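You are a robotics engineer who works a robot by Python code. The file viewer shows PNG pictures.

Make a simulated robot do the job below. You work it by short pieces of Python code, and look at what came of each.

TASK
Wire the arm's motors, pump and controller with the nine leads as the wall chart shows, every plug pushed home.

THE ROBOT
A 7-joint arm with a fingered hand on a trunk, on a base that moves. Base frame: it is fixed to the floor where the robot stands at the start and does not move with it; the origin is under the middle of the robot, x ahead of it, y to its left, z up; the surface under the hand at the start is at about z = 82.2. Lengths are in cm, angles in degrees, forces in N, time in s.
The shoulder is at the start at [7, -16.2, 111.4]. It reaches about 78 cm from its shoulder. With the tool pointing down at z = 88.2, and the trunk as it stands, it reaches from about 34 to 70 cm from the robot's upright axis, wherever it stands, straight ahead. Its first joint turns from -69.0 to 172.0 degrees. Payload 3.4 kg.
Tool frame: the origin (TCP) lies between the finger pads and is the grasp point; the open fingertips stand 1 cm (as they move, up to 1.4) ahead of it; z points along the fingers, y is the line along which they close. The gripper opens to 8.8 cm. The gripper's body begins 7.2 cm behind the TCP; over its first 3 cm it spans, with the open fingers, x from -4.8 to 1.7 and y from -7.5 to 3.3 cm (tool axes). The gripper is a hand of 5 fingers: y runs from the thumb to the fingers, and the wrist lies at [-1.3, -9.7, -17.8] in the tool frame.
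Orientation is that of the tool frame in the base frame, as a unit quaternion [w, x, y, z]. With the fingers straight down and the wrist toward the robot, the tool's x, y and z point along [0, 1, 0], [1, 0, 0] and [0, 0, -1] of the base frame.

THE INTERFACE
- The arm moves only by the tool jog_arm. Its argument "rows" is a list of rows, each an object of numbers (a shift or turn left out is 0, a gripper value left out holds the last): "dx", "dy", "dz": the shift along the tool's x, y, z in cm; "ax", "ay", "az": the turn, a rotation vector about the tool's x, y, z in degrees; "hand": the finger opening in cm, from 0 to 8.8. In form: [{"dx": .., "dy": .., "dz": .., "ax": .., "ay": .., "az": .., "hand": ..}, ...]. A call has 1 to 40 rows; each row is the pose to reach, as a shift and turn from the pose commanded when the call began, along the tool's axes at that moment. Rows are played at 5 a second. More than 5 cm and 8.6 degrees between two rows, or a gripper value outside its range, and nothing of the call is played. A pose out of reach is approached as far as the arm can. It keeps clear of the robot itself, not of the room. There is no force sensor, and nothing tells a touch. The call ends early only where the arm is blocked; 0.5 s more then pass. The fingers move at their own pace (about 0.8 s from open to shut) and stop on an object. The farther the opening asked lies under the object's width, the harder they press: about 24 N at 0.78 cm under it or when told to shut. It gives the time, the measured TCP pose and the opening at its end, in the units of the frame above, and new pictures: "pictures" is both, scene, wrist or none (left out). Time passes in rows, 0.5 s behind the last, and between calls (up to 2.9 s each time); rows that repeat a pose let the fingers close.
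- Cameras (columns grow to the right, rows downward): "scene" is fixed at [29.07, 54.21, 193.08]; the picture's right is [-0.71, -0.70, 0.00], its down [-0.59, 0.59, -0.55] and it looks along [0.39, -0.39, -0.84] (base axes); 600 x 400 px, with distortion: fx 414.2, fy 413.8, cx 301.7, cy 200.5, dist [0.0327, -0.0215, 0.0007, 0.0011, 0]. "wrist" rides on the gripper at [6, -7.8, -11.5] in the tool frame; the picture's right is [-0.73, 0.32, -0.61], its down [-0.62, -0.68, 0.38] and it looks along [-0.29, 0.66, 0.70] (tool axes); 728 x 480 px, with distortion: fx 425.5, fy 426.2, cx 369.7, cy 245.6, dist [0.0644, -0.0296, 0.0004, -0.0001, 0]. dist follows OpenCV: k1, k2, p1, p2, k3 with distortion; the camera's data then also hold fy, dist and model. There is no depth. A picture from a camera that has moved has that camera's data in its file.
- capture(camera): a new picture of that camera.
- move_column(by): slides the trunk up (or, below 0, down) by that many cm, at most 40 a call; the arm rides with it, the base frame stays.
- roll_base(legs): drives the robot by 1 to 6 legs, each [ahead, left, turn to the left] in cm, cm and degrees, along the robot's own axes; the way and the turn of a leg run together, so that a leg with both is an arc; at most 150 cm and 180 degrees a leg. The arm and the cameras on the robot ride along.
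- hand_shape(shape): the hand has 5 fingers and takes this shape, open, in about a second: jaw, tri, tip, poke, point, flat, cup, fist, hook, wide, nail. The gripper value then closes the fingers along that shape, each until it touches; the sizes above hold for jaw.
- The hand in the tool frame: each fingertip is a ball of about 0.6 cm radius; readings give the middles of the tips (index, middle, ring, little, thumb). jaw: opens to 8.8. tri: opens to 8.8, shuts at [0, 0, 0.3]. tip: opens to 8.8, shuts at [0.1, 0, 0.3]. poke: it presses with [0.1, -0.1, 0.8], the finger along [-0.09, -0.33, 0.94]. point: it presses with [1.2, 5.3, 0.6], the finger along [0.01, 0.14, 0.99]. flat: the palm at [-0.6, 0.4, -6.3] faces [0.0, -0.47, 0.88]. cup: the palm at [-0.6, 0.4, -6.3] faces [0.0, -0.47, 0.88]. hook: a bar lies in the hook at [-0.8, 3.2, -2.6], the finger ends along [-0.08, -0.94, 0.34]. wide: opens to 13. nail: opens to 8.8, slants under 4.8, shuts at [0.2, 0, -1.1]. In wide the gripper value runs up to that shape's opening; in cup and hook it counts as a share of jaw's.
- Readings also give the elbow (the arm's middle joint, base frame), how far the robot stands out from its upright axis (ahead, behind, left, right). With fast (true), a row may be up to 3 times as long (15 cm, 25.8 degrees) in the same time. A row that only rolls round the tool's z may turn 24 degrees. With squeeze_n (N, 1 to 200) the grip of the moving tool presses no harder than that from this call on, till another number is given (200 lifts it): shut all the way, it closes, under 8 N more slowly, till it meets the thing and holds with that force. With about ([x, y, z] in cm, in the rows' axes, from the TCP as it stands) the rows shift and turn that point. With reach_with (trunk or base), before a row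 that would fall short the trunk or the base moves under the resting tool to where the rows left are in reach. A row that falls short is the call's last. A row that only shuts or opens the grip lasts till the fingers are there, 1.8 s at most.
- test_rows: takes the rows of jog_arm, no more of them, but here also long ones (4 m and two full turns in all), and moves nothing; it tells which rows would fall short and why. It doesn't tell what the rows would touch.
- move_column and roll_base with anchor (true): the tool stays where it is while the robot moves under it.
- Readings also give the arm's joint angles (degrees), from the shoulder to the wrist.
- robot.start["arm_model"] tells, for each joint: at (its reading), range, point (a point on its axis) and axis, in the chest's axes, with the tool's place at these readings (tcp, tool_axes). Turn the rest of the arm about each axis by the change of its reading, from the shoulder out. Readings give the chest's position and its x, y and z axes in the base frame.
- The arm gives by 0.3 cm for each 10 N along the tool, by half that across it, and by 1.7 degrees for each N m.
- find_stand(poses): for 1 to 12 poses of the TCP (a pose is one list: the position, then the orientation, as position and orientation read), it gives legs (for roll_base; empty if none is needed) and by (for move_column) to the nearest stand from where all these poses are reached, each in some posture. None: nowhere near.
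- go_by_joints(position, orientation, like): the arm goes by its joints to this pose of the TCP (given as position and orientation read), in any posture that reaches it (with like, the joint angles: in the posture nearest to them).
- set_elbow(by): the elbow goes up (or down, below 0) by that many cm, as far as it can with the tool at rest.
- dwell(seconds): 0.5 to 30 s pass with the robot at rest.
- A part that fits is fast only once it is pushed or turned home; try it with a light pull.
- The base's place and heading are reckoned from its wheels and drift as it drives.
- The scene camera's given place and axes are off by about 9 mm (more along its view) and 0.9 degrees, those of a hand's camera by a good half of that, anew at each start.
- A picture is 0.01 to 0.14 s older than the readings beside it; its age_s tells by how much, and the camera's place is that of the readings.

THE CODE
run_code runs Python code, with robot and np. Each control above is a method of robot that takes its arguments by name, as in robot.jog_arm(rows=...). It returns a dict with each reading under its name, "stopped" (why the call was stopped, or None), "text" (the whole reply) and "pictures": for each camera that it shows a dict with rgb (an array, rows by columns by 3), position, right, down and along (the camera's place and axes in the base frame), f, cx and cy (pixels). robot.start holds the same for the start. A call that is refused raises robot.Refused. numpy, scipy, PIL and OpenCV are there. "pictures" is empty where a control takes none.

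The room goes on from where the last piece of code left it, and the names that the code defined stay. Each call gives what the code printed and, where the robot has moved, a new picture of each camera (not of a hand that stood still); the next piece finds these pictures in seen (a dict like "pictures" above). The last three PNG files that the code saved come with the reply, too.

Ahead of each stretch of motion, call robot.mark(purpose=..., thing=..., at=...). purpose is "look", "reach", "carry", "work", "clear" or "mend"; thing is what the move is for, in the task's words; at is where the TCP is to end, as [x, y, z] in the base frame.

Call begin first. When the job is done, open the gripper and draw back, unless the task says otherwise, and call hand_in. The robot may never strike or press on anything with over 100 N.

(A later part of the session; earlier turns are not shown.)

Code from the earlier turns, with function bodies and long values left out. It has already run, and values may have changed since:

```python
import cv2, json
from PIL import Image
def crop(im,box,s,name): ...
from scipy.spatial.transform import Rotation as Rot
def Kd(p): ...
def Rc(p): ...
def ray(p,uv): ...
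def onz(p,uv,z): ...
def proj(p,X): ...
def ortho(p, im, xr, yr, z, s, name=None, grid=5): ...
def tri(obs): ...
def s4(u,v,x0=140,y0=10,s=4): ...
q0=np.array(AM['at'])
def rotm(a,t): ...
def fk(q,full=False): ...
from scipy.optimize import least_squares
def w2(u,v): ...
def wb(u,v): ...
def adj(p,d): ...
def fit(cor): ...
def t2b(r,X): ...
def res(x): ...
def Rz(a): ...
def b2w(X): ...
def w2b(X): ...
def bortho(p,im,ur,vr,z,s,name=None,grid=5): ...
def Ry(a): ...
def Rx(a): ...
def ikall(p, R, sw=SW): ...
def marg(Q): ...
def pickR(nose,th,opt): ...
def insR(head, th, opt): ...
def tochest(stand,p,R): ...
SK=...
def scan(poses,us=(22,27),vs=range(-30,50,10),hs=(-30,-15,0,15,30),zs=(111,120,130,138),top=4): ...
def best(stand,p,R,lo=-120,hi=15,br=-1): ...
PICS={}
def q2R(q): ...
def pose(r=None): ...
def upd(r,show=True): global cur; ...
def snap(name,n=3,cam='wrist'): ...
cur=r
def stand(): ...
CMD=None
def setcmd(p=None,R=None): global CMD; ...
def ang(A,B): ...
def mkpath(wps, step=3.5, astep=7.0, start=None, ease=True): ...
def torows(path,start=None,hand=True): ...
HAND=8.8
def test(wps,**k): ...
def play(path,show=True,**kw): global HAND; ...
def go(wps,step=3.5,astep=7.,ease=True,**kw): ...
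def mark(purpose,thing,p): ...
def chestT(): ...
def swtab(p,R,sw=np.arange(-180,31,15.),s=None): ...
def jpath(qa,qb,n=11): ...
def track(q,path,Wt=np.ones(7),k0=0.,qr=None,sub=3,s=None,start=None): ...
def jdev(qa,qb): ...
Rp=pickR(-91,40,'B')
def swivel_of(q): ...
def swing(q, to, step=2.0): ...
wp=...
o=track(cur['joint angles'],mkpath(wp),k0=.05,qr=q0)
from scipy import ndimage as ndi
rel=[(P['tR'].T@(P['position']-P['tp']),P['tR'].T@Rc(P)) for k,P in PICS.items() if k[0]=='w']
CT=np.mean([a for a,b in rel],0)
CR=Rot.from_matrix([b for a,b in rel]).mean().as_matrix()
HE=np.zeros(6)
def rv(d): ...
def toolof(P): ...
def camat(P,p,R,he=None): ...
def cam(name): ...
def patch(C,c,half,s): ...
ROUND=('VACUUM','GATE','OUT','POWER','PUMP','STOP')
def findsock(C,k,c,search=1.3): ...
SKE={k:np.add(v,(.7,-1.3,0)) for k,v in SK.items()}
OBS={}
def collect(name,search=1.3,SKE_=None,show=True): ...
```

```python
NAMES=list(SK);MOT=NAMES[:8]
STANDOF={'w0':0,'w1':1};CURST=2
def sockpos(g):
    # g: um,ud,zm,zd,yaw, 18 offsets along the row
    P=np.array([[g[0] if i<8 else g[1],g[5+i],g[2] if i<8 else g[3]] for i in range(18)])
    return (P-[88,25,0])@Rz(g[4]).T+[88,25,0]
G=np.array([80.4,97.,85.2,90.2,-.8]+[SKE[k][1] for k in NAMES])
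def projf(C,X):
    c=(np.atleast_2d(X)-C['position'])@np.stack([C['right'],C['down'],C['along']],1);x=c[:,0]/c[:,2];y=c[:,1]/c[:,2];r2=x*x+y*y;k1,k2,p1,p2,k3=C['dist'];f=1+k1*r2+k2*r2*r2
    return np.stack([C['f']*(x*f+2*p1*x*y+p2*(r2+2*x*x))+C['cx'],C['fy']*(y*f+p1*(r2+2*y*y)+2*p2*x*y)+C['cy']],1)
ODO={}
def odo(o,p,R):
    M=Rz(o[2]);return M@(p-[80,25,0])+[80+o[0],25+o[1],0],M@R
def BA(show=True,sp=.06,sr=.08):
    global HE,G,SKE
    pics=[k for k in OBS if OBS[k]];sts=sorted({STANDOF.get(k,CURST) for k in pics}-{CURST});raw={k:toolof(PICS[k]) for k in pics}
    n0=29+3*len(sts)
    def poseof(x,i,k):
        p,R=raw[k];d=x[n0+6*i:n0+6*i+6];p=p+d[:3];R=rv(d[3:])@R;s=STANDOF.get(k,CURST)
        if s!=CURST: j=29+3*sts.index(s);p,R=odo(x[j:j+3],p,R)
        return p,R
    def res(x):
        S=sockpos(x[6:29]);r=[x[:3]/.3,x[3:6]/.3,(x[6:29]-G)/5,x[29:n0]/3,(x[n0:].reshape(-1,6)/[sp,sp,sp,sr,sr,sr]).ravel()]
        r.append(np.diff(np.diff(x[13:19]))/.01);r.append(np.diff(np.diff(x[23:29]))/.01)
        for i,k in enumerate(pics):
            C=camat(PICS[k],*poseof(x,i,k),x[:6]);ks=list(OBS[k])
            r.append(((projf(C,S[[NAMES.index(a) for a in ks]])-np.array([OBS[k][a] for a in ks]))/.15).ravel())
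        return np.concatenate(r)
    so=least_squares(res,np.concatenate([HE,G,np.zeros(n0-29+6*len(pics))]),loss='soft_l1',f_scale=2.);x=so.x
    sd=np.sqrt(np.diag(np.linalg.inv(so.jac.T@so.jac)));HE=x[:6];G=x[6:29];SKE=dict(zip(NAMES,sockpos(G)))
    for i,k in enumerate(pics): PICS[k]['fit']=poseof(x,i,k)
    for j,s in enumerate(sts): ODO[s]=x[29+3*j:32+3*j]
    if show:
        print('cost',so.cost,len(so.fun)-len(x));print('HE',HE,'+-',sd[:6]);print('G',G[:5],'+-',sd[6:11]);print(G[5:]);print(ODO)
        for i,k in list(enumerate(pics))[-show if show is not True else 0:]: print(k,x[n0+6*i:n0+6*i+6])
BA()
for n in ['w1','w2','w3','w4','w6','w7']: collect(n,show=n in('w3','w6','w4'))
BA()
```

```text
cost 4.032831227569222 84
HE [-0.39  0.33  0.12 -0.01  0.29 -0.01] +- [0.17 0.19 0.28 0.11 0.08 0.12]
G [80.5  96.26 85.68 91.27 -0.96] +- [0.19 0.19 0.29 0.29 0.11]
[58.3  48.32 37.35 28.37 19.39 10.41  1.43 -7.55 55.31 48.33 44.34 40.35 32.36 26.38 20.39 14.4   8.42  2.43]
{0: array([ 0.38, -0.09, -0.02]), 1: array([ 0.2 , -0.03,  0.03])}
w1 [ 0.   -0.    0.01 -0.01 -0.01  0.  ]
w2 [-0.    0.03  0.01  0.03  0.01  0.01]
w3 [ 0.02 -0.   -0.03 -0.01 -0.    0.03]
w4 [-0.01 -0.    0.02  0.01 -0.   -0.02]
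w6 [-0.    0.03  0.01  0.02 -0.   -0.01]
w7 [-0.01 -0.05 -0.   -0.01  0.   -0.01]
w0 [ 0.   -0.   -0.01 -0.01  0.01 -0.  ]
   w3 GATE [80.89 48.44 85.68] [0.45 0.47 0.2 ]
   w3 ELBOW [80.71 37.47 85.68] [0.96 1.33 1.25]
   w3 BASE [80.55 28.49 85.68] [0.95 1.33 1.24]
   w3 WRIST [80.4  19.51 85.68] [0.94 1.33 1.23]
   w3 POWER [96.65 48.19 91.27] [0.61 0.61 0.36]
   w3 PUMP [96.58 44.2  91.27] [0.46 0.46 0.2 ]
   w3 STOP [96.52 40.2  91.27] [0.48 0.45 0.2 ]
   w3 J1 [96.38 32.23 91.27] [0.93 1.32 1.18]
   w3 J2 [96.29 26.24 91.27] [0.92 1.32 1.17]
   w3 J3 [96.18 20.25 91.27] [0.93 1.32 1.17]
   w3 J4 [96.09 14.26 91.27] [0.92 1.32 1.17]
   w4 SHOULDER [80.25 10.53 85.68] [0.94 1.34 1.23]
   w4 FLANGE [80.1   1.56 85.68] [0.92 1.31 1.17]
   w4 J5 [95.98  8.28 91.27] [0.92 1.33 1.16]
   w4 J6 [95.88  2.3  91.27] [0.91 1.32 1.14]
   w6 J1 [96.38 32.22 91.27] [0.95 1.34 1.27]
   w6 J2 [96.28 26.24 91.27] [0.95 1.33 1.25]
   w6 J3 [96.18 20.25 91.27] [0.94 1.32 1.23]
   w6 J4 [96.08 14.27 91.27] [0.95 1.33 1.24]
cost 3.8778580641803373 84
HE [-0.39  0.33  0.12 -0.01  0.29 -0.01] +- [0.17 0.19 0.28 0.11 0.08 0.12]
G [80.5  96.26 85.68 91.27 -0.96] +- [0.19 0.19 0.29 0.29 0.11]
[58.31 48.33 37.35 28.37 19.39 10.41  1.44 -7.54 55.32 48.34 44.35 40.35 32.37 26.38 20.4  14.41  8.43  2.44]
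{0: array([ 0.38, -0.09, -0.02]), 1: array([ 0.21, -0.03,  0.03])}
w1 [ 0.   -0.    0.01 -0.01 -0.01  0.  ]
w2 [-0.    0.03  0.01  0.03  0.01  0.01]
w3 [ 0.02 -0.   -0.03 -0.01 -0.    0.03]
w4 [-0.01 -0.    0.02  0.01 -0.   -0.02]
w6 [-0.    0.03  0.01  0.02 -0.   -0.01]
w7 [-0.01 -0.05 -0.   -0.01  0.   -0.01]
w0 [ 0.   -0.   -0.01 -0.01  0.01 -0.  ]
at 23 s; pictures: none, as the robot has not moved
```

```python
from scipy.spatial import ConvexHull
_s=np.array([[np.cos(a)*np.cos(b),np.sin(a)*np.cos(b),np.sin(b)] for a in np.radians(np.arange(0,91,22.5)) for b in np.radians(np.arange(0,91,22.5))])
SG=np.array([[a,b,c] for a in(1,-1) for b in(1,-1) for c in(1,-1)])
def rbox(d,r=.12): return np.concatenate([s*(np.array(d)/2-r+r*_s) for s in SG])
def contour(C,p,R,M,n=120):
    uv=projf(C,M@R.T+p);h=ConvexHull(uv).vertices;a=uv[h];b=np.roll(a,-1,0);L=np.linalg.norm(b-a,axis=1);cs=np.r_[0,np.cumsum(L)]
    t=(np.arange(n)+.5)/n*cs[-1];i=np.searchsorted(cs,t)-1;f=((t-cs[i])/L[i])[:,None]
    d=(b-a)[i]/L[i,None];return h[i],np.roll(h,-1)[i],f,np.stack([d[:,1],-d[:,0]],1)
HUE={'purple':(.55,.22,.80),'blue':(.2,.35,.85),'orange':(.95,.45,.15),'green':(.15,.6,.25),'yellow':(.9,.72,.12),'red':(.8,.13,.13),'pink':(.95,.5,.65)}
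def feat(im,col):
    im=im.astype(np.float32)
    if col=='black': return -np.log(im.mean(2)+10)*100
    if col=='white': return im.min(2)
    h=np.array(HUE[col]);h=h-h.mean();h/=np.linalg.norm(h)
    return (im@h/(im.mean(2)+60)*180).astype(np.float32)
def edges(F,uv,nr,w,mask=None):
    t=np.arange(-w-3,w+3.01,.25);X=(uv[:,None]+nr[:,None]*t[None,:,None]).astype(np.float32)
    s=cv2.remap(F,X[...,0],X[...,1],cv2.INTER_CUBIC,borderMode=cv2.BORDER_REPLICATE);g=-ndi.gaussian_filter1d(s,3,axis=1,order=1)*4
    gg=g*np.exp(-.5*(t/(w*1.2))**2);gg[:,np.abs(t)>w]=-1e9;i=gg.argmax(1).clip(1,len(t)-2);k=np.arange(len(uv))
    a,b,c_=g[k,i-1],g[k,i],g[k,i+1];off=t[i]+.25*np.clip(.5*(a-c_)/np.minimum(a-2*b+c_,-1e-6),-1,1)
    e=uv+nr*off[:,None];ok=(e[:,0]>3)&(e[:,0]<724)&(e[:,1]>3)&(e[:,1]<476)&(np.abs(off)<w-.2)
    if mask is not None:
        for dd in(0,2.5):
            q=(e+dd*nr).round().astype(int);ok&=~mask[q[:,1].clip(0,479),q[:,0].clip(0,727)]
    return e,b,ok
DIM={'rect':np.array([2.7,1.85,1.3])};TON={'rect':np.array([1.1,1.2,.7])}
def flat(x): return np.array(x[:3]),Rz(x[3])
def fitbox(views,col,x0,f2p,sig,dim,ws=(10,6,3,2,2),masks=None,thr=5,fitdim=0.,rr=.12):
    x=np.r_[x0,dim].astype(float);x00=x.copy();n=len(x0);Fs=[feat(C['rgb'],col) for C in views]
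    sig=np.r_[sig,np.full(3,fitdim+1e-4)]
    for w in ws:
        D=[]
        for j,(C,F) in enumerate(zip(views,Fs)):
            p,R=f2p(x[:n]);M=rbox(x[n:],rr);i0,i1,f,nr=contour(C,p,R,M);uv=projf(C,(M[i0]*(1-f)+M[i1]*f)@R.T+p)
            e,b,ok=edges(F,uv,nr,w,None if masks is None else masks[j]);ok&=b>max(thr,.25*np.percentile(b,80));D.append((C,i0[ok],i1[ok],f[ok],nr[ok],e[ok]))
        def res(x):
            p,R=f2p(x[:n]);M=rbox(x[n:],rr)
            return np.concatenate([((projf(C,(M[i0]*(1-f)+M[i1]*f)@R.T+p)-e)*nr).sum(1) for C,i0,i1,f,nr,e in D]+[(x-x00)/sig*1.])
        so=least_squares(res,x,loss='cauchy',f_scale=max(.6,w/4),x_scale=sig);x=so.x
    r=so.fun[:-len(x)]
    return x[:n],x[n:],(len(r),round(float(np.median(np.abs(r))),2)),[d[-1] for d in D]
def boxlines(d,off=(0,0,0)):
    V=SG*np.array(d)/2+off;return [(V[i],V[j]) for i in range(8) for j in range(i) if (SG[i]!=SG[j]).sum()==1]
def overlay(C,p,R,kind='rect',pts=None,half=70,s=6,extra=(),cen=None):
    c=projf(C,p if cen is None else cen)[0].round().astype(int);x0,y0=c-half
    M=np.float32([[s,0,(-x0+.5)*s-.5],[0,s,(-y0+.5)*s-.5]]);o=cv2.warpAffine(C['rgb'],M,(2*half*s,2*half*s),flags=cv2.INTER_CUBIC)
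    T=lambda uv:tuple(int(v) for v in((uv@M[:,:2].T+M[:,2])*16).round())
    d=DIM[kind];t=TON[kind]
    for a,b in boxlines(d)+boxlines(t,(d[0]/2+t[0]/2,0,0)):
        uv=projf(C,np.array([a,b])@R.T+p);cv2.line(o,T(uv[0]),T(uv[1]),(0,255,255),1,cv2.LINE_AA,4)
    for a,b in extra:
        uv=projf(C,np.array([a,b]));cv2.line(o,T(uv[0]),T(uv[1]),(255,255,0),1,cv2.LINE_AA,4)
    if pts is not None:
        for e in pts: cv2.circle(o,T(e),24,(255,255,255),-1,cv2.LINE_AA,4)
    return o
def save(name,*ims): Image.fromarray(np.concatenate(ims,1)).save(name)
C0,C5=cam('w0'),cam('w5');ov=[]
for uv0,uv5 in [((187,387),(238,316)),((121,440),(172,407))]:
    X,_=tri([(C0,uv0),(C5,uv5)]);print(X,_)
    x,d,qq,pts=fitbox([C0,C5],'purple',np.r_[X,-91],flat,[1,1,1,10],DIM['rect'],fitdim=.3);print(x,d,qq)
    DIM['rect']=d;ov.append(np.concatenate([overlay(C0,*flat(x),pts=pts[0],half=60,s=5),overlay(C5,*flat(x),pts=pts[1],half=60,s=5)],0))
save('a.png',*ov)
```

```text
[ 53.79 -15.99  82.98] [array([-0.6,  1. ]), array([ 0.9, -1.4])]
[ 53.68 -15.88  83.1  -93.86] [2.72 1.77 1.28] (221, 0.24)
[ 49.33 -15.62  83.05] [array([-1.4,  1.6]), array([ 1.8, -2.6])]
[ 49.32 -15.58  83.1  -93.78] [2.72 1.75 1.3 ] (218, 0.2)
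at 23 s; pictures: a.png
```

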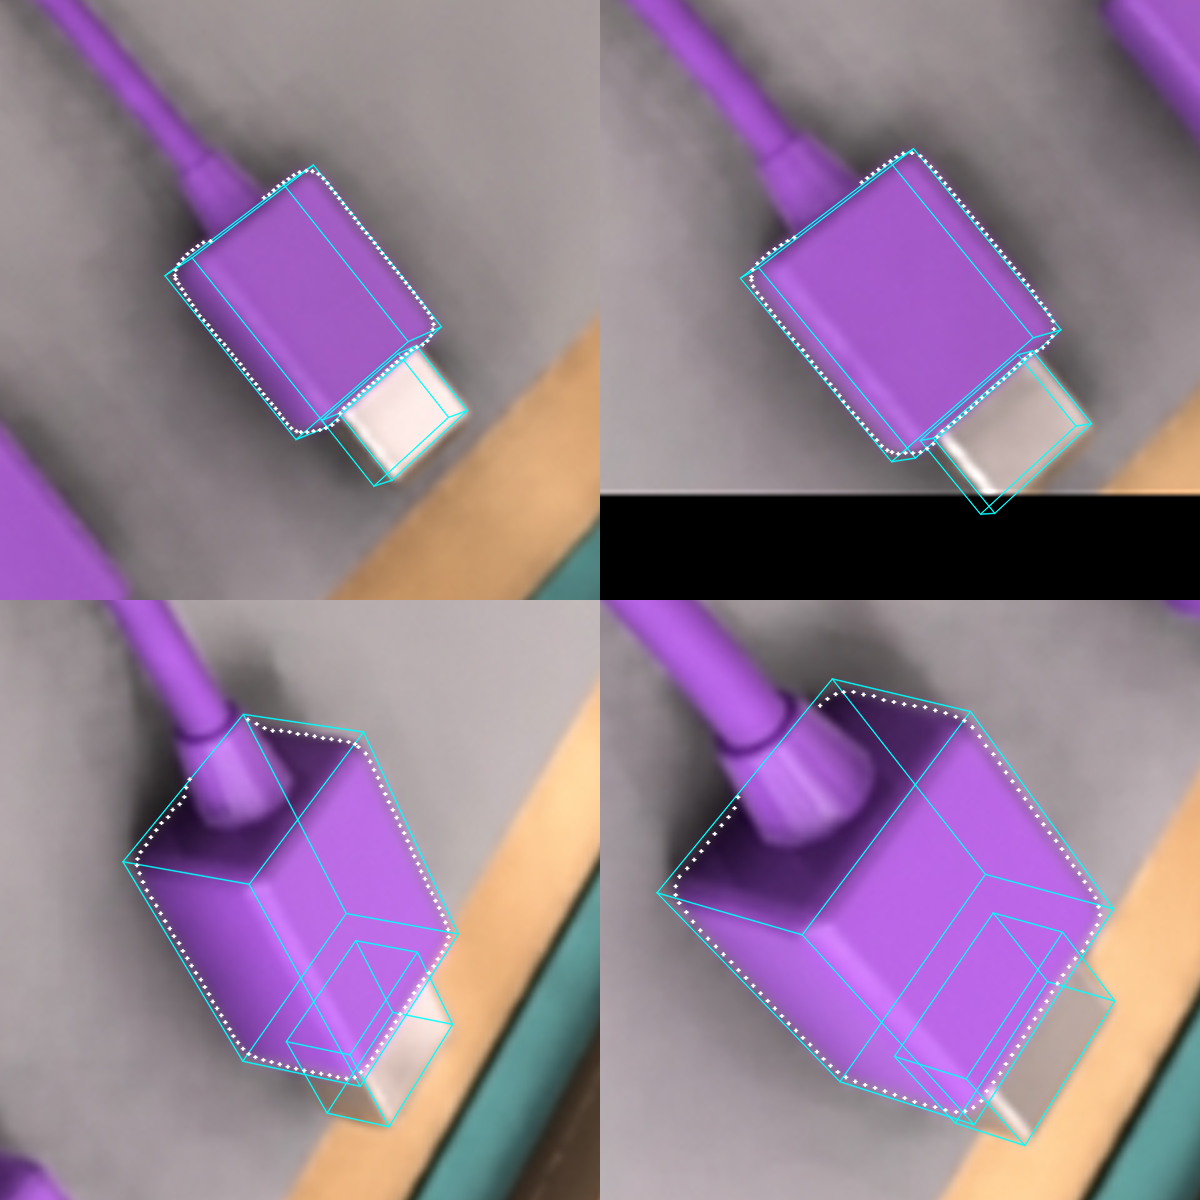

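```python
def tipsov(name,half=60,s=7):
    C=cam(name);p,R=PICS[name].get('fit') or toolof(PICS[name]);out=[]
    for i in(0,4):
        X=p+R@C['tips'][i];uv=projf(C,X)[0];d=X-C['position'];n=d/np.linalg.norm(d);a=np.cross(n,[0,0,1]);a/=np.linalg.norm(a);b=np.cross(n,a)
        t=np.linspace(0,2*np.pi,25);cir=X+.6*(np.outer(np.cos(t),a)+np.outer(np.sin(t),b))
        out.append(overlay(C,X+[0,0,999],R,half=half,s=s,cen=X,extra=list(zip(cir[:-1],cir[1:]))))
    return out
save('a.png',*tipsov('w5',45,7));save('b.png',*tipsov('w3',45,7))
```

```text
at 23 s; pictures: a.png, b.png
```

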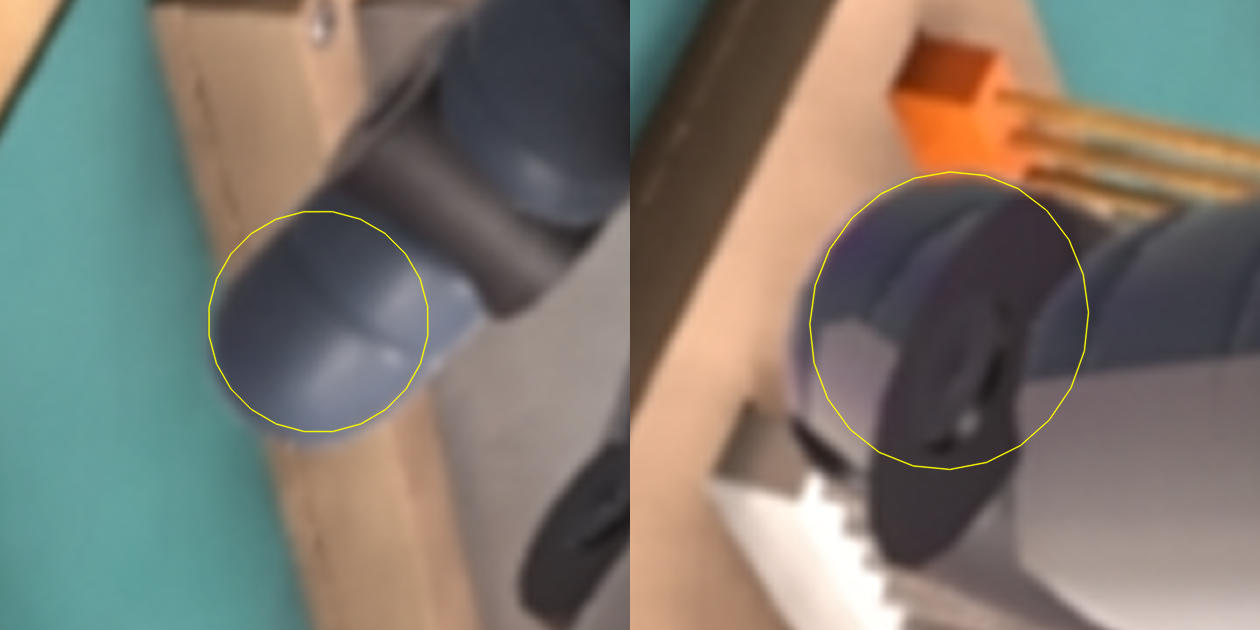

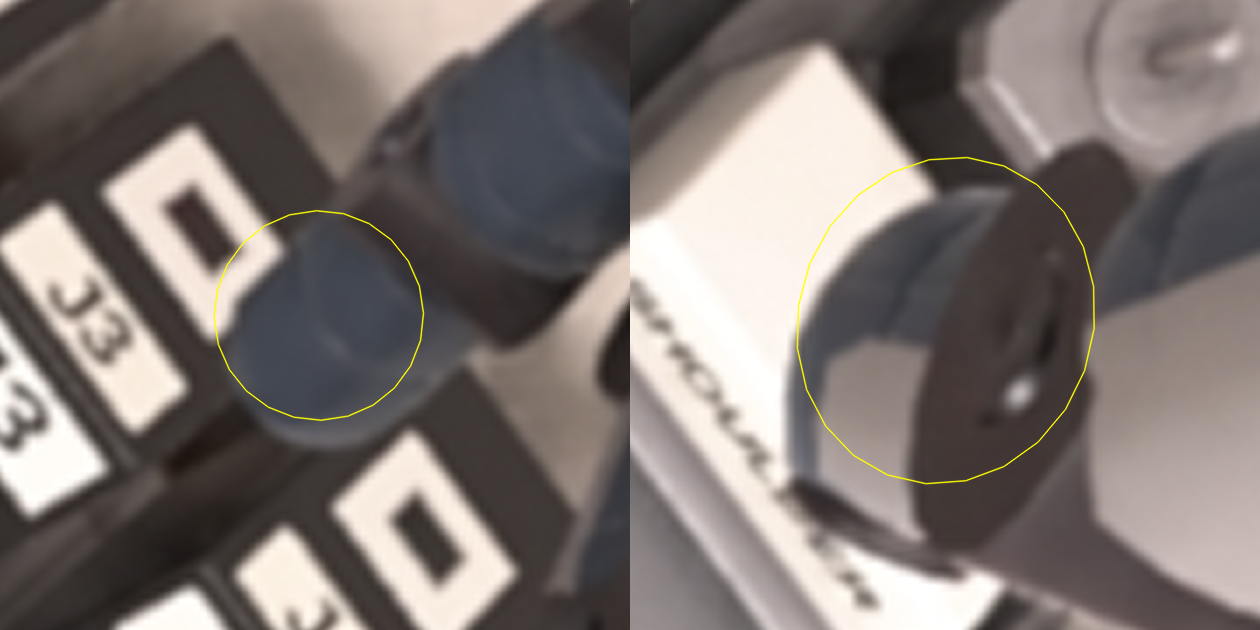

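```python
GP=np.array([0,0,.27]);ZP=83.1
def pickpose(x,opt='B',th=40,up=.1,back=0.):
    R=pickR(x[3],th,opt);g=np.array([x[0],x[1],x[2]+up])-back*Rz(x[3])[:,0];return g-R@GP,R
def sim(wps,every=4,**k):
    o=track(cur['joint angles'],mkpath(wps,**k),k0=.05,qr=q0)
    print('sim: worst',round(max(a[1] for a in o),2),round(max(a[2] for a in o),2),'min margin',round(min(marg(a[0]) for a in o),1),'end',o[-1][0].round(),round(swivel_of(o[-1][0])));return o
xp=np.array([53.68,-15.88,83.1,-93.8])
p,R=pickpose(xp);mark('reach','purple lead plug',p)
wp=[((72,4,100),pickR(-91,22,'B')),(p+[1,2,8],R,3.0),(p+[0,0,3.2],R,3.0)]
sim(wp);test(wp+[(p,R)])
go(wp,step=4.2);snap('w8')
x,d,qq,pts=fitbox([cam('w8')],'purple',xp,flat,[1,1,.01,10],DIM['rect']);print(x,qq)
save('a.png',overlay(cam('w8'),*flat(x),pts=pts[0],half=80,s=5))
```

```text
sim: worst 0.0 0.0 min margin 5.3 end [-54.  26.  48.  69.  26.  -8. -12.] -92
20 rows: every row is in reach
fingertips at the last pose, as now bent (base frame): [[50.4, -29.4, 83.4], [48.5, -26.4, 87.1], [48.0, -26.9, 88.6], [47.8, -27.2, 89.5], [45.8, -27.8, 83.5]]
t 27.3 p [ 53.71 -15.7   86.98] w 3.09 q [-51.9, 22.9, 52.8, 70.5, 38.4, -11.0, -29.9] stop None
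  err [0.02 0.01 0.37] [-0.17 -0.2  -0.01]
[ 53.75 -15.93  83.   -93.78] (111, 0.12)
at 27 s; pictures: scene, wrist, a.png
```

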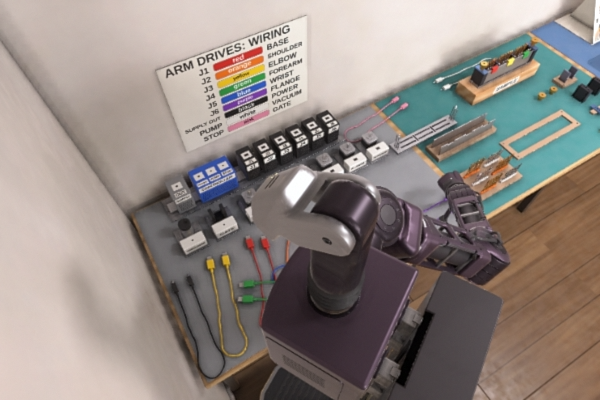

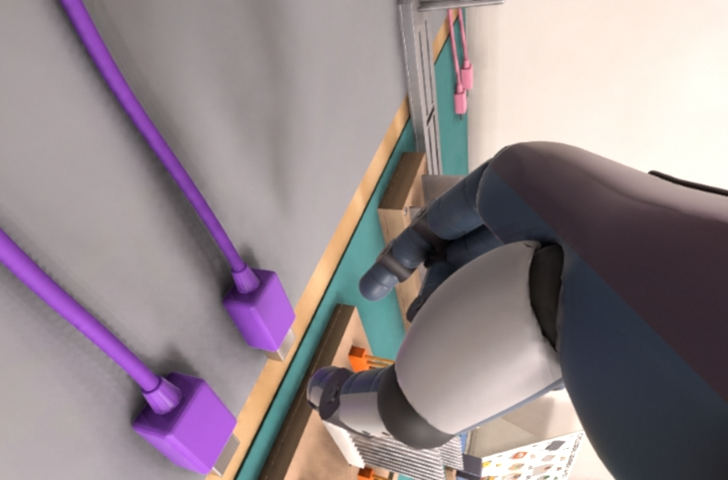

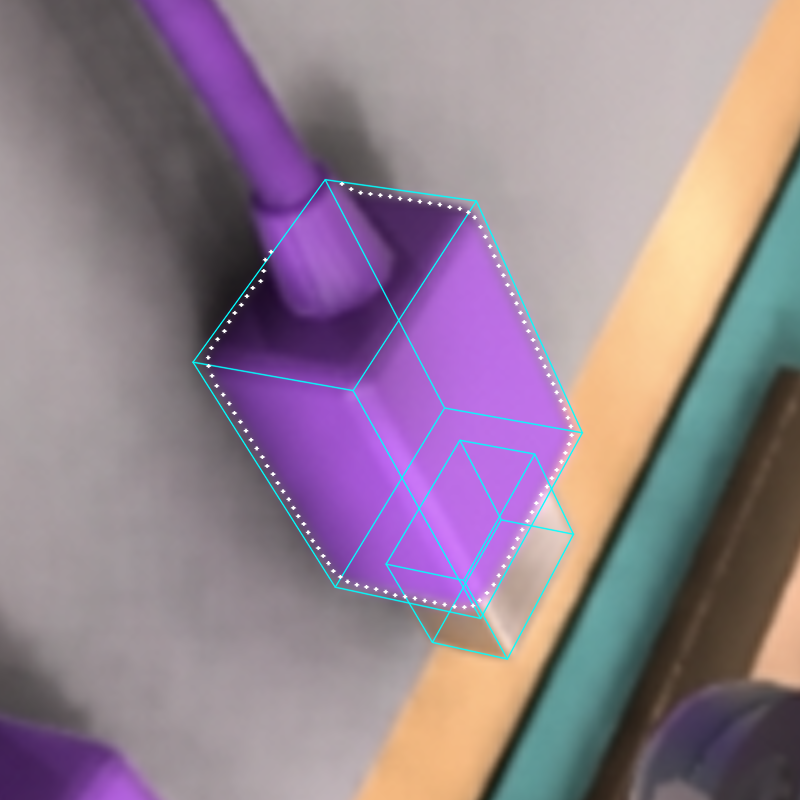

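```python
for k in ['w3','w4','w5','w6','w7','w8']:
    P=PICS[k];R2=Rc(P)@CR.T;print(k,P['tp'],P['position']-R2@CT,P['age_s'])
print(CMD[0]);print(cur['text'])
for i in range(3): print(robot.capture(camera='wrist')['pictures']['wrist']['position'])
print(seen['wrist']['position'])
```

```text
w3 [ 71.78  19.89 112.13] [ 71.87  19.87 112.16] 0.117
w4 [ 62.66   0.24 101.31] [ 62.62   0.27 101.15] 0.101
w5 [ 52.59 -13.42  89.9 ] [ 52.58 -13.3   89.85] 0.119
w6 [ 87.69  24.14 101.88] [ 87.78  24.12 101.89] 0.104
w7 [ 87.65  24.14 101.9 ] [ 87.72  24.05 101.95] 0.118
w8 [ 53.71 -15.7   86.98] [ 53.66 -15.85  87.03] 0.124
[ 53.69 -15.71  86.61]
clock: 27.3
position: [48.17, -28.48, 86.98]
orientation: [0.203, 0.761, 0.551, -0.277]
gripper_width: 3.09
shape: tip
fingertips: [[0.04, 2.14, 0.28], [-0.64, -0.27, -3.97], [-2.03, -0.55, -4.63], [-2.97, -0.66, -5.16], [0.01, -2.22, 0.21]]
joint angles: [-51.9, 22.9, 52.8, 70.5, 38.4, -11.0, -29.9]
elbow: [31.05, 4.27, 114.54]
joints allow a turn about the tool's z of: [310.0, -10.0]
trunk travel left (down, up): [-81.8, 12.2]
robot x, y, heading: [36.97, 37.08, 13.9]
stands out: [26.1, 26.1, 26.1, 68.7]
chest position: [36.56, 36.63, 133.13]
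chest axes: [[0.9705, 0.2413, 0.0014], [-0.2413, 0.9704, 0.0023], [-0.0008, -0.0025, 1.0]]
[ 44.34 -14.82  91.92]
[ 44.34 -14.82  91.92]
[ 44.34 -14.82  91.92]
[ 44.34 -14.82  91.92]
at 27 s; pictures: none, as the robot has not moved
```

```python
def sync(name): setcmd(*(PICS[name].get('fit') or toolof(PICS[name])))
x,d,qq,pts=fitbox([cam('w8'),cam('w5'),cam('w0')],'purple',xp,flat,[1,1,1,10],DIM['rect']);print(x,qq)
sync('w8');p,R=pickpose([53.72,-15.92,83.05,-93.8]);go([(p,R)],step=1.5);snap('w9');print(toolof(PICS['w9'])[0],p)
```

```text
[ 53.71 -15.87  83.06 -93.85] (333, 0.3)
t 28.3 p [ 53.78 -15.7   83.16] w 3.09 q [-47.6, 26.0, 46.0, 59.4, 39.9, -3.0, -30.1] stop None
  err [ 0.05  0.05 -0.2 ] [-0.17 -0.2  -0.01]
[ 53.83 -15.73  83.13] [ 53.73 -15.75  83.36]
at 28 s; pictures: scene, wrist
```

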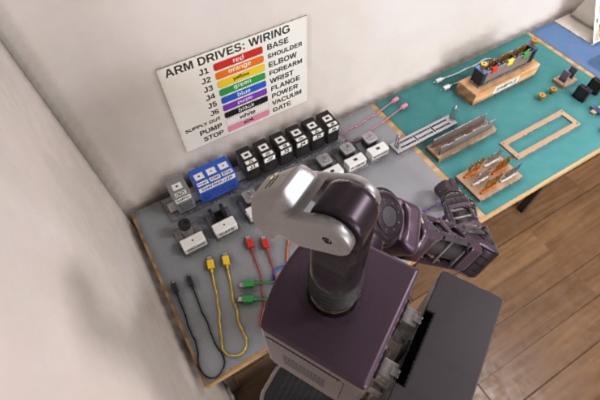

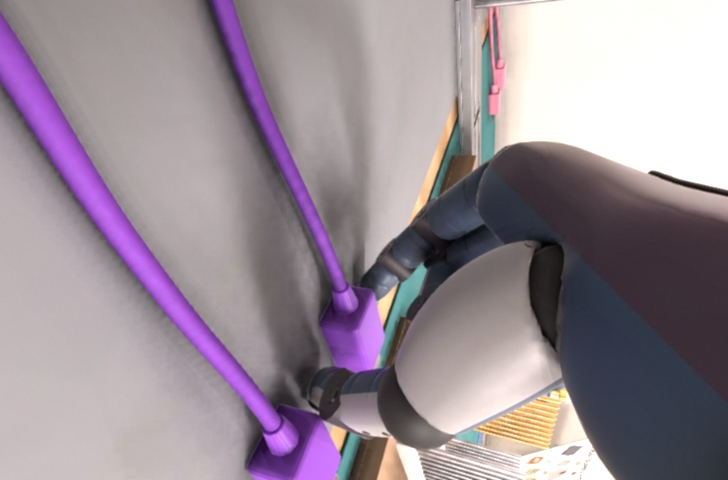

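```python
print(cur['fingertips'])
C=cam('w9');x,d,qq,pts=fitbox([C],'purple',[53.72,-15.92,83.05,-93.8],flat,[1,1,1,10],DIM['rect'],ws=(6,3,2,2));print(x,qq)
p9,R9=toolof(PICS['w9']);print('plug in tool',R9.T@(x[:3]-p9),'grip pt',p9+R9@GP)
save('a.png',overlay(C,*flat(x),pts=pts[0],half=90,s=5))
```

```text
[[0.04, 2.14, 0.28], [-0.64, -0.27, -3.97], [-2.03, -0.55, -4.63], [-2.97, -0.66, -5.16], [0.01, -2.22, 0.21]]
[ 53.75 -15.89  82.95 -92.66] (109, 0.29)
plug in tool [-0.01 -0.07  0.24] grip pt [ 53.81 -15.91  82.92]
at 28 s; pictures: a.png
```

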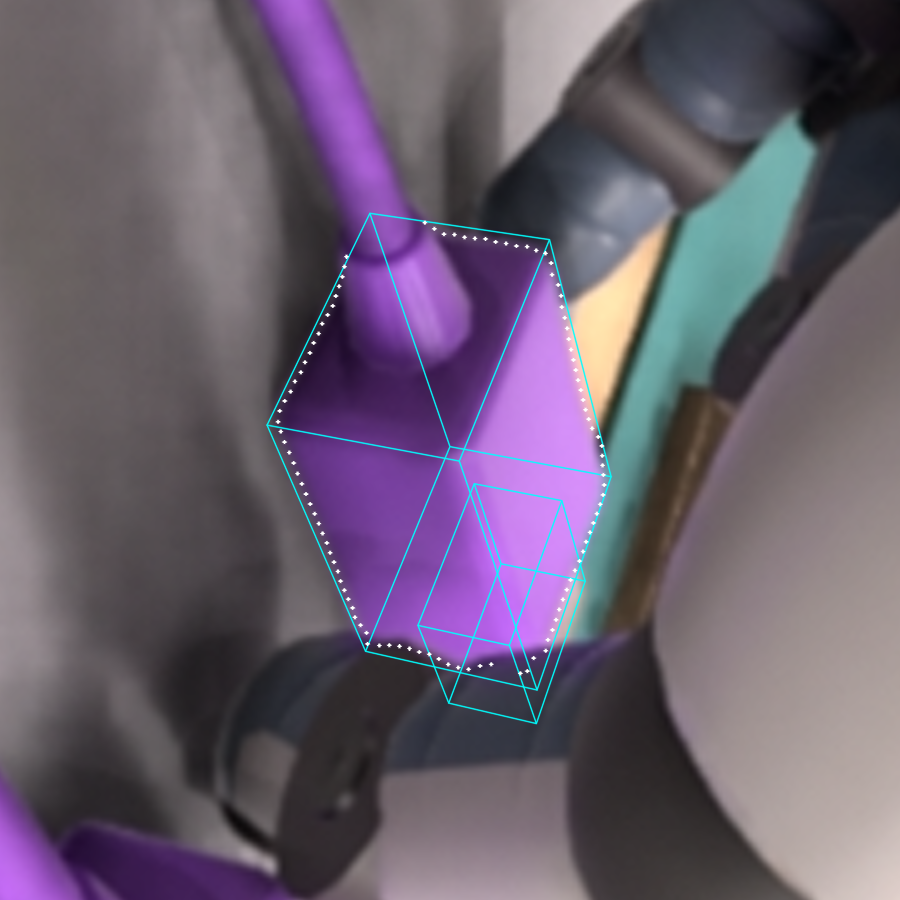

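```python
def grip(h,n=1,**kw):
    global HAND
    r=upd(robot.jog_arm(rows=[{'hand':h}]*n,**kw));HAND=h;print('  tips',r['fingertips'][0],r['fingertips'][4])
grip(0.6);snap('g1')
mark('carry','purple lead plug',(80.1,1.5,88))
p,R=CMD
go([(p+[0,0,2],R),(p+[4,3,8],R)],step=2.5);snap('g2');print(cur['fingertips'])
save('a.png',PICS['g1']['rgb'][200:460,250:480],PICS['g2']['rgb'][200:460,250:480])
Image.open('a.png').resize((460*3,260*3),Image.BICUBIC).save('a.png')
```

```text
t 29.5 p [ 53.79 -15.74  83.12] w 1.35 q [-47.8, 26.3, 45.6, 59.3, 40.2, -2.9, -29.8] stop None
  tips [0.11, 1.09, 0.31] [-0.01, -1.25, 0.19]
t 31.0 p [ 57.77 -12.65  91.06] w 1.52 q [-46.7, 18.5, 61.6, 86.3, 28.6, -28.4, -28.6] stop None
  err [ 0.03  0.09 -0.3 ] [ 0.05 -0.11 -0.05]
[[0.04, 1.22, 0.32], [-0.7, -0.18, -4.95], [-2.15, -0.43, -5.5], [-3.1, -0.51, -5.91], [0.34, -1.31, 0.23]]
at 31 s; pictures: scene, wrist, a.png
```

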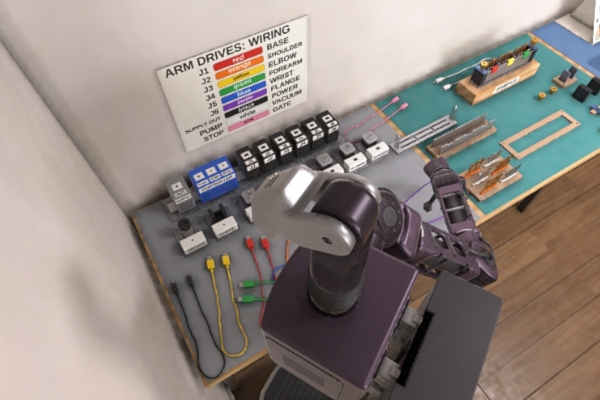

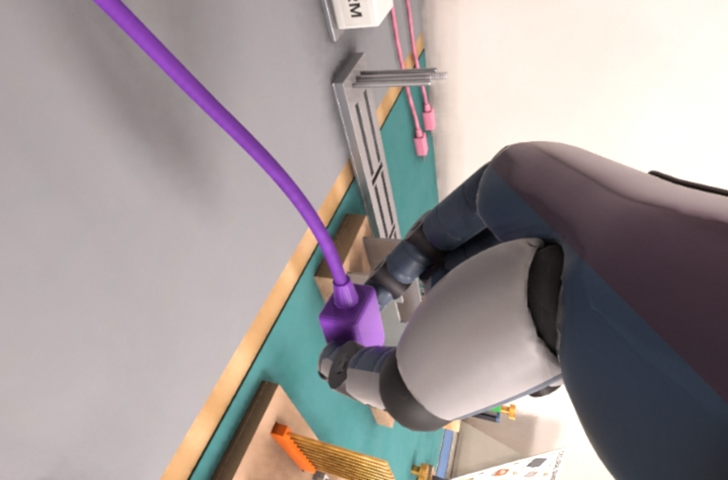

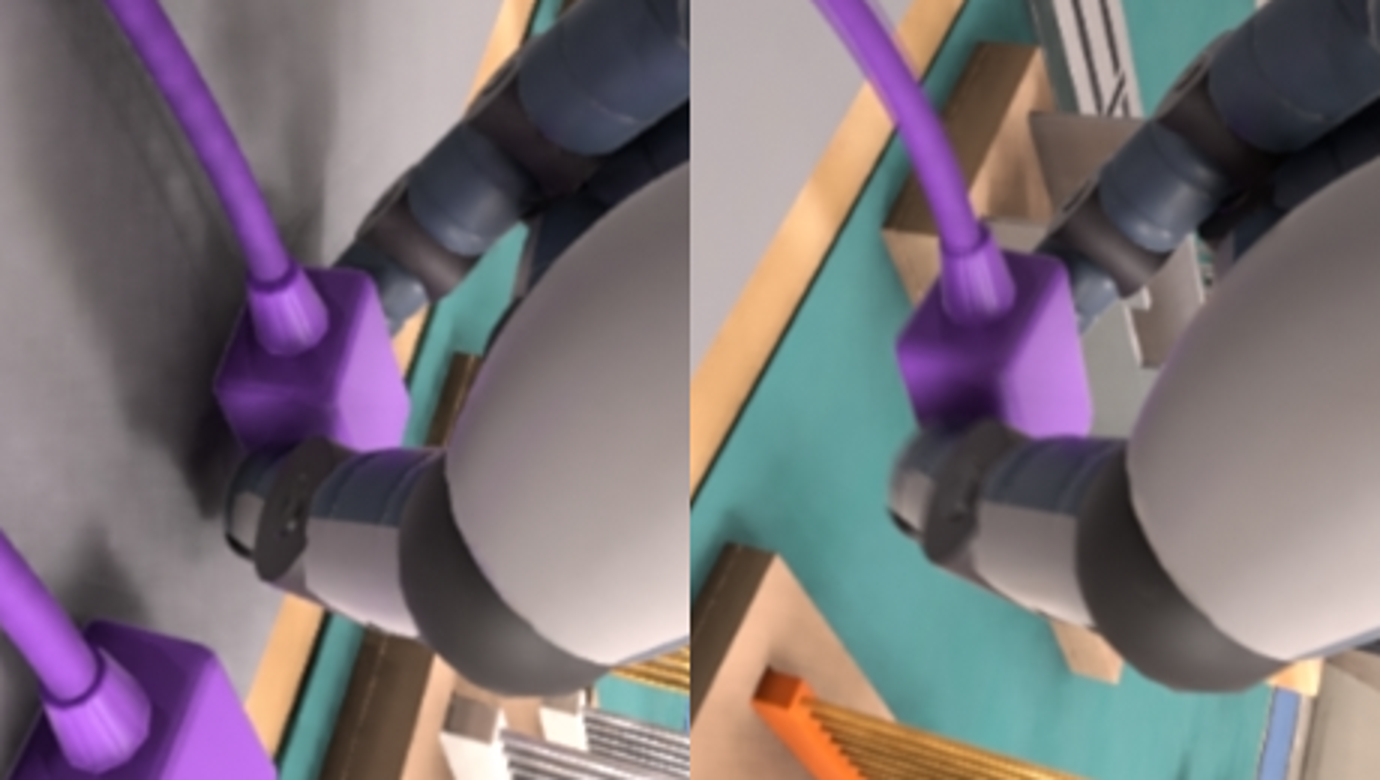

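```python
def RPH(opt,th):
    # plug axes in the tool frame
    return pickR(0,th,opt).T
MB=np.zeros((480,728),np.uint8);cv2.fillPoly(MB,[np.array([(305,365),(320,338),(350,335),(362,341),(392,341),(410,295),(460,250),(727,250),(727,479),(305,479)])],1);MB=MB>0
def toolcam(name): return camat(PICS[name],np.zeros(3),np.eye(3))
def inhand(name,col,opt='B',th=40,x0=None,kind='rect',mask=MB,sig=(.5,.5,.5,10,10,10),ws=(6,4,3,2,2)):
    R0_=RPH(opt,th);f=lambda x:(GP+R0_@x[:3],R0_@rv(x[3:6]))
    x,d,qq,pts=fitbox([toolcam(name)],col,np.zeros(6) if x0 is None else x0,f,sig,DIM[kind],ws=ws,masks=[mask])
    p,R=f(x);tip=p+R[:,0]*(DIM[kind][0]/2+TON[kind][0])
    print(name,'inhand',x,qq,'tip',R0_.T@(tip-GP))
    return x,p,R,overlay(toolcam(name),p,R,kind,pts=pts[0],half=55,s=6)
o=[inhand(n,'purple') for n in('w9','g1','g2')]
save('a.png',*[a[3] for a in o])
```

```text
w9 inhand [ 0.04 -0.04  0.    1.25  0.2   0.47] (61, 0.2) tip [ 2.5  -0.02 -0.01]
g1 inhand [-0.2  -0.26  0.21 -2.91  0.1   3.48] (59, 0.31) tip [ 2.26 -0.11  0.21]
g2 inhand [-0.14 -0.05  0.    4.44  0.74 -4.02] (62, 0.17) tip [ 2.31 -0.22 -0.04]
at 31 s; pictures: a.png
```

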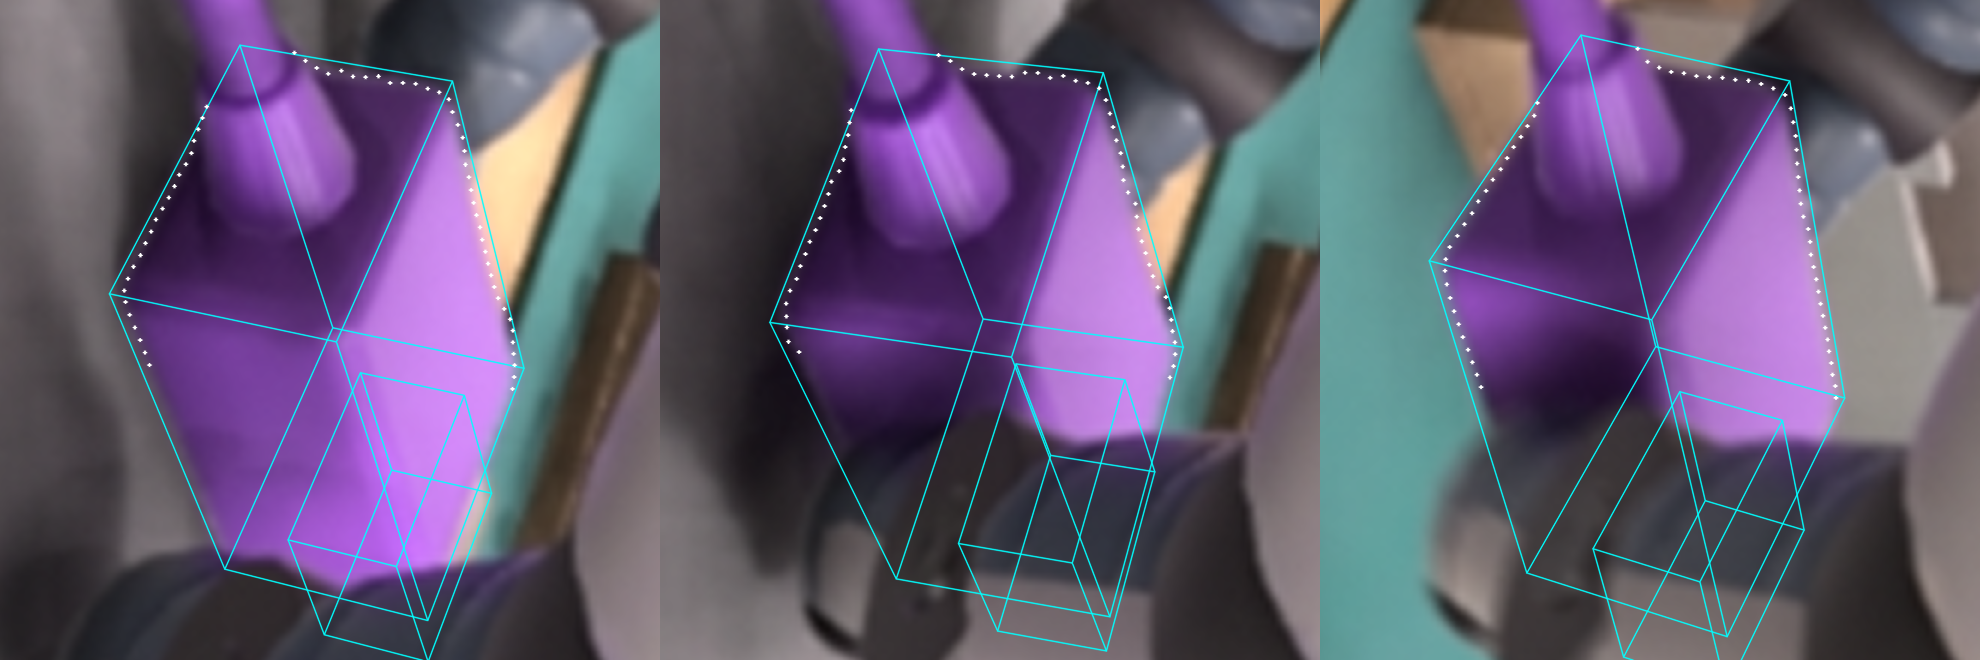

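```python
a=[robot.capture(camera='wrist') for i in range(3)];print(a[0]['text'],a[0]['taken'],a[2]['taken'])
snap('g3');o=[inhand(n,'purple') for n in('g2','g3')]
save('a.png',*[a[3] for a in o])
crop(PICS['g3']['rgb'],(290,250,420,400),8,'b.png')
```

```text
taken  
g2 inhand [-0.14 -0.05  0.    4.44  0.74 -4.02] (62, 0.17) tip [ 2.31 -0.22 -0.04]
g3 inhand [-0.14 -0.07  0.03  3.88  0.43 -3.26] (63, 0.21) tip [ 2.32 -0.21  0.01]
at 31 s; pictures: a.png, b.png
```

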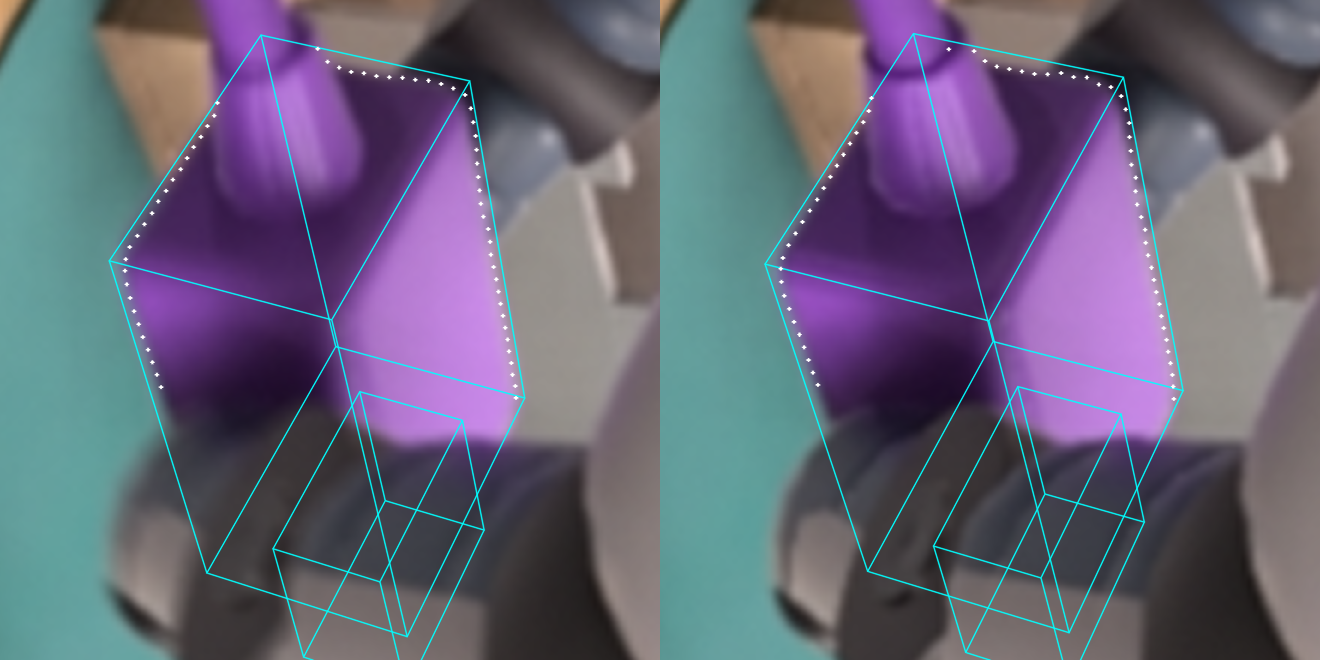

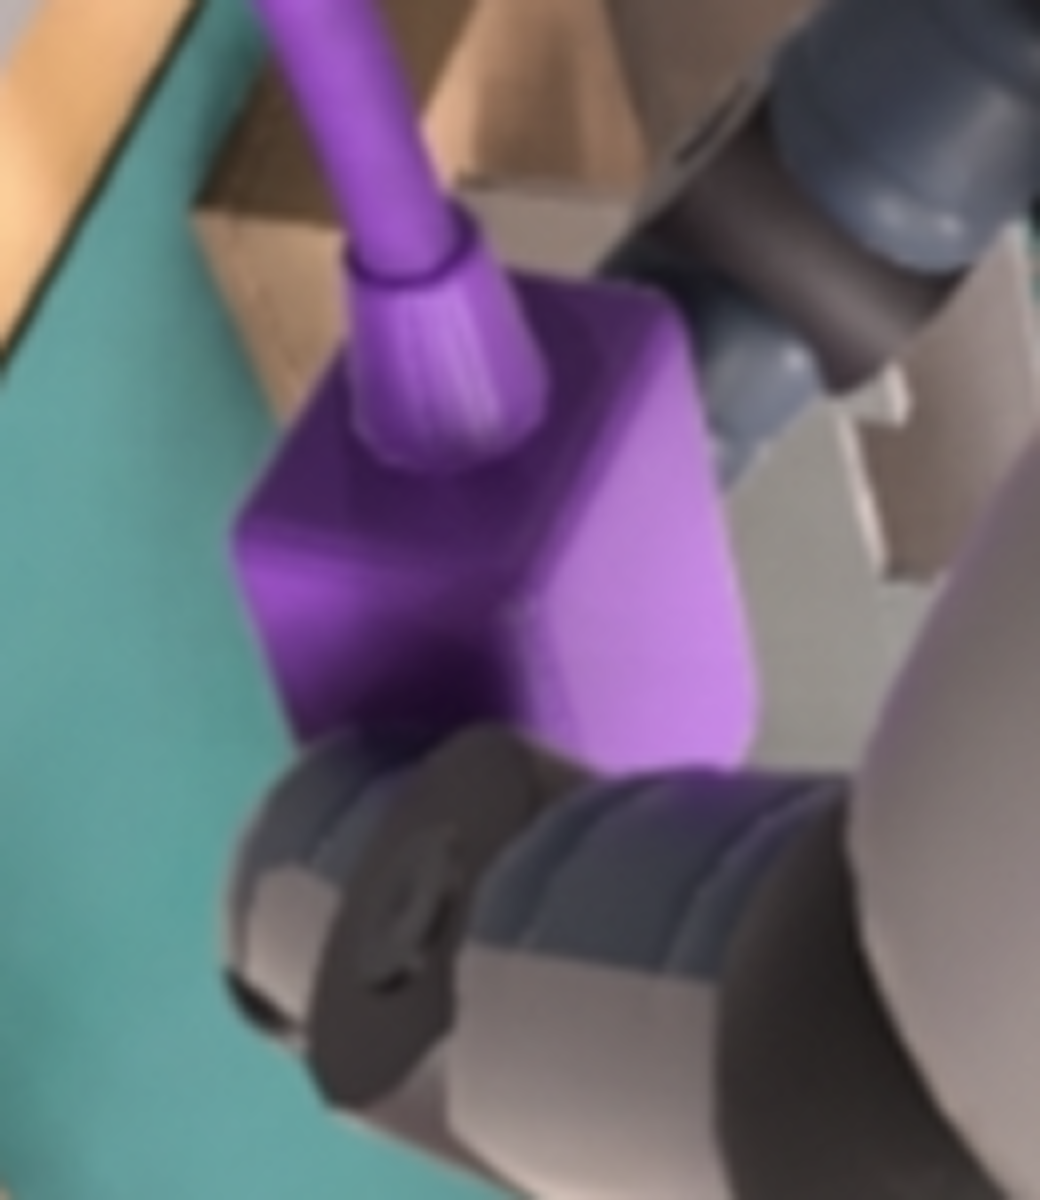

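```python
for i in range(8):
    snap('t',n=1);x=inhand('t','purple')[0]
    print(np.abs(PICS['t']['rgb'][280:420,300:400].astype(float)-PICS['g3']['rgb'][280:420,300:400]).mean(),PICS['t']['position'])
```

```text
t inhand [-0.1  -0.04  0.01  4.96  0.73 -2.98] (66, 0.24) tip [ 2.36 -0.16 -0.03]
4.9809761904761904 [50.81 -0.3  95.89]
t inhand [-0.09 -0.04  0.01  4.52  0.28 -3.42] (62, 0.17) tip [ 2.36 -0.19 -0.01]
5.254547619047619 [50.81 -0.3  95.89]
t inhand [-0.12 -0.06  0.02  3.7   0.13 -3.38] (62, 0.19) tip [ 2.33 -0.2   0.01]
10.007523809523809 [50.81 -0.3  95.89]
t inhand [-0.12 -0.05  0.02  4.04  0.4  -3.14] (64, 0.21) tip [ 2.34 -0.18 -0.01]
0.7848571428571428 [50.81 -0.3  95.89]
t inhand [-0.13 -0.06  0.02  3.79  0.29 -3.34] (62, 0.2) tip [ 2.33 -0.2   0.01]
5.305404761904762 [50.81 -0.3  95.89]
t inhand [-0.13 -0.08  0.03  3.94  0.19 -3.82] (62, 0.2) tip [ 2.32 -0.24  0.02]
5.483738095238095 [50.81 -0.3  95.89]
t inhand [-0.11 -0.05  0.02  3.99  0.34 -3.27] (62, 0.17) tip [ 2.35 -0.19 -0.  ]
1.2790238095238096 [50.81 -0.3  95.89]
t inhand [-0.1  -0.05  0.01  4.25  0.33 -3.24] (62, 0.2) tip [ 2.35 -0.19 -0.  ]
3.4137619047619046 [50.81 -0.3  95.89]
at 31 s; pictures: none, as the robot has not moved
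```

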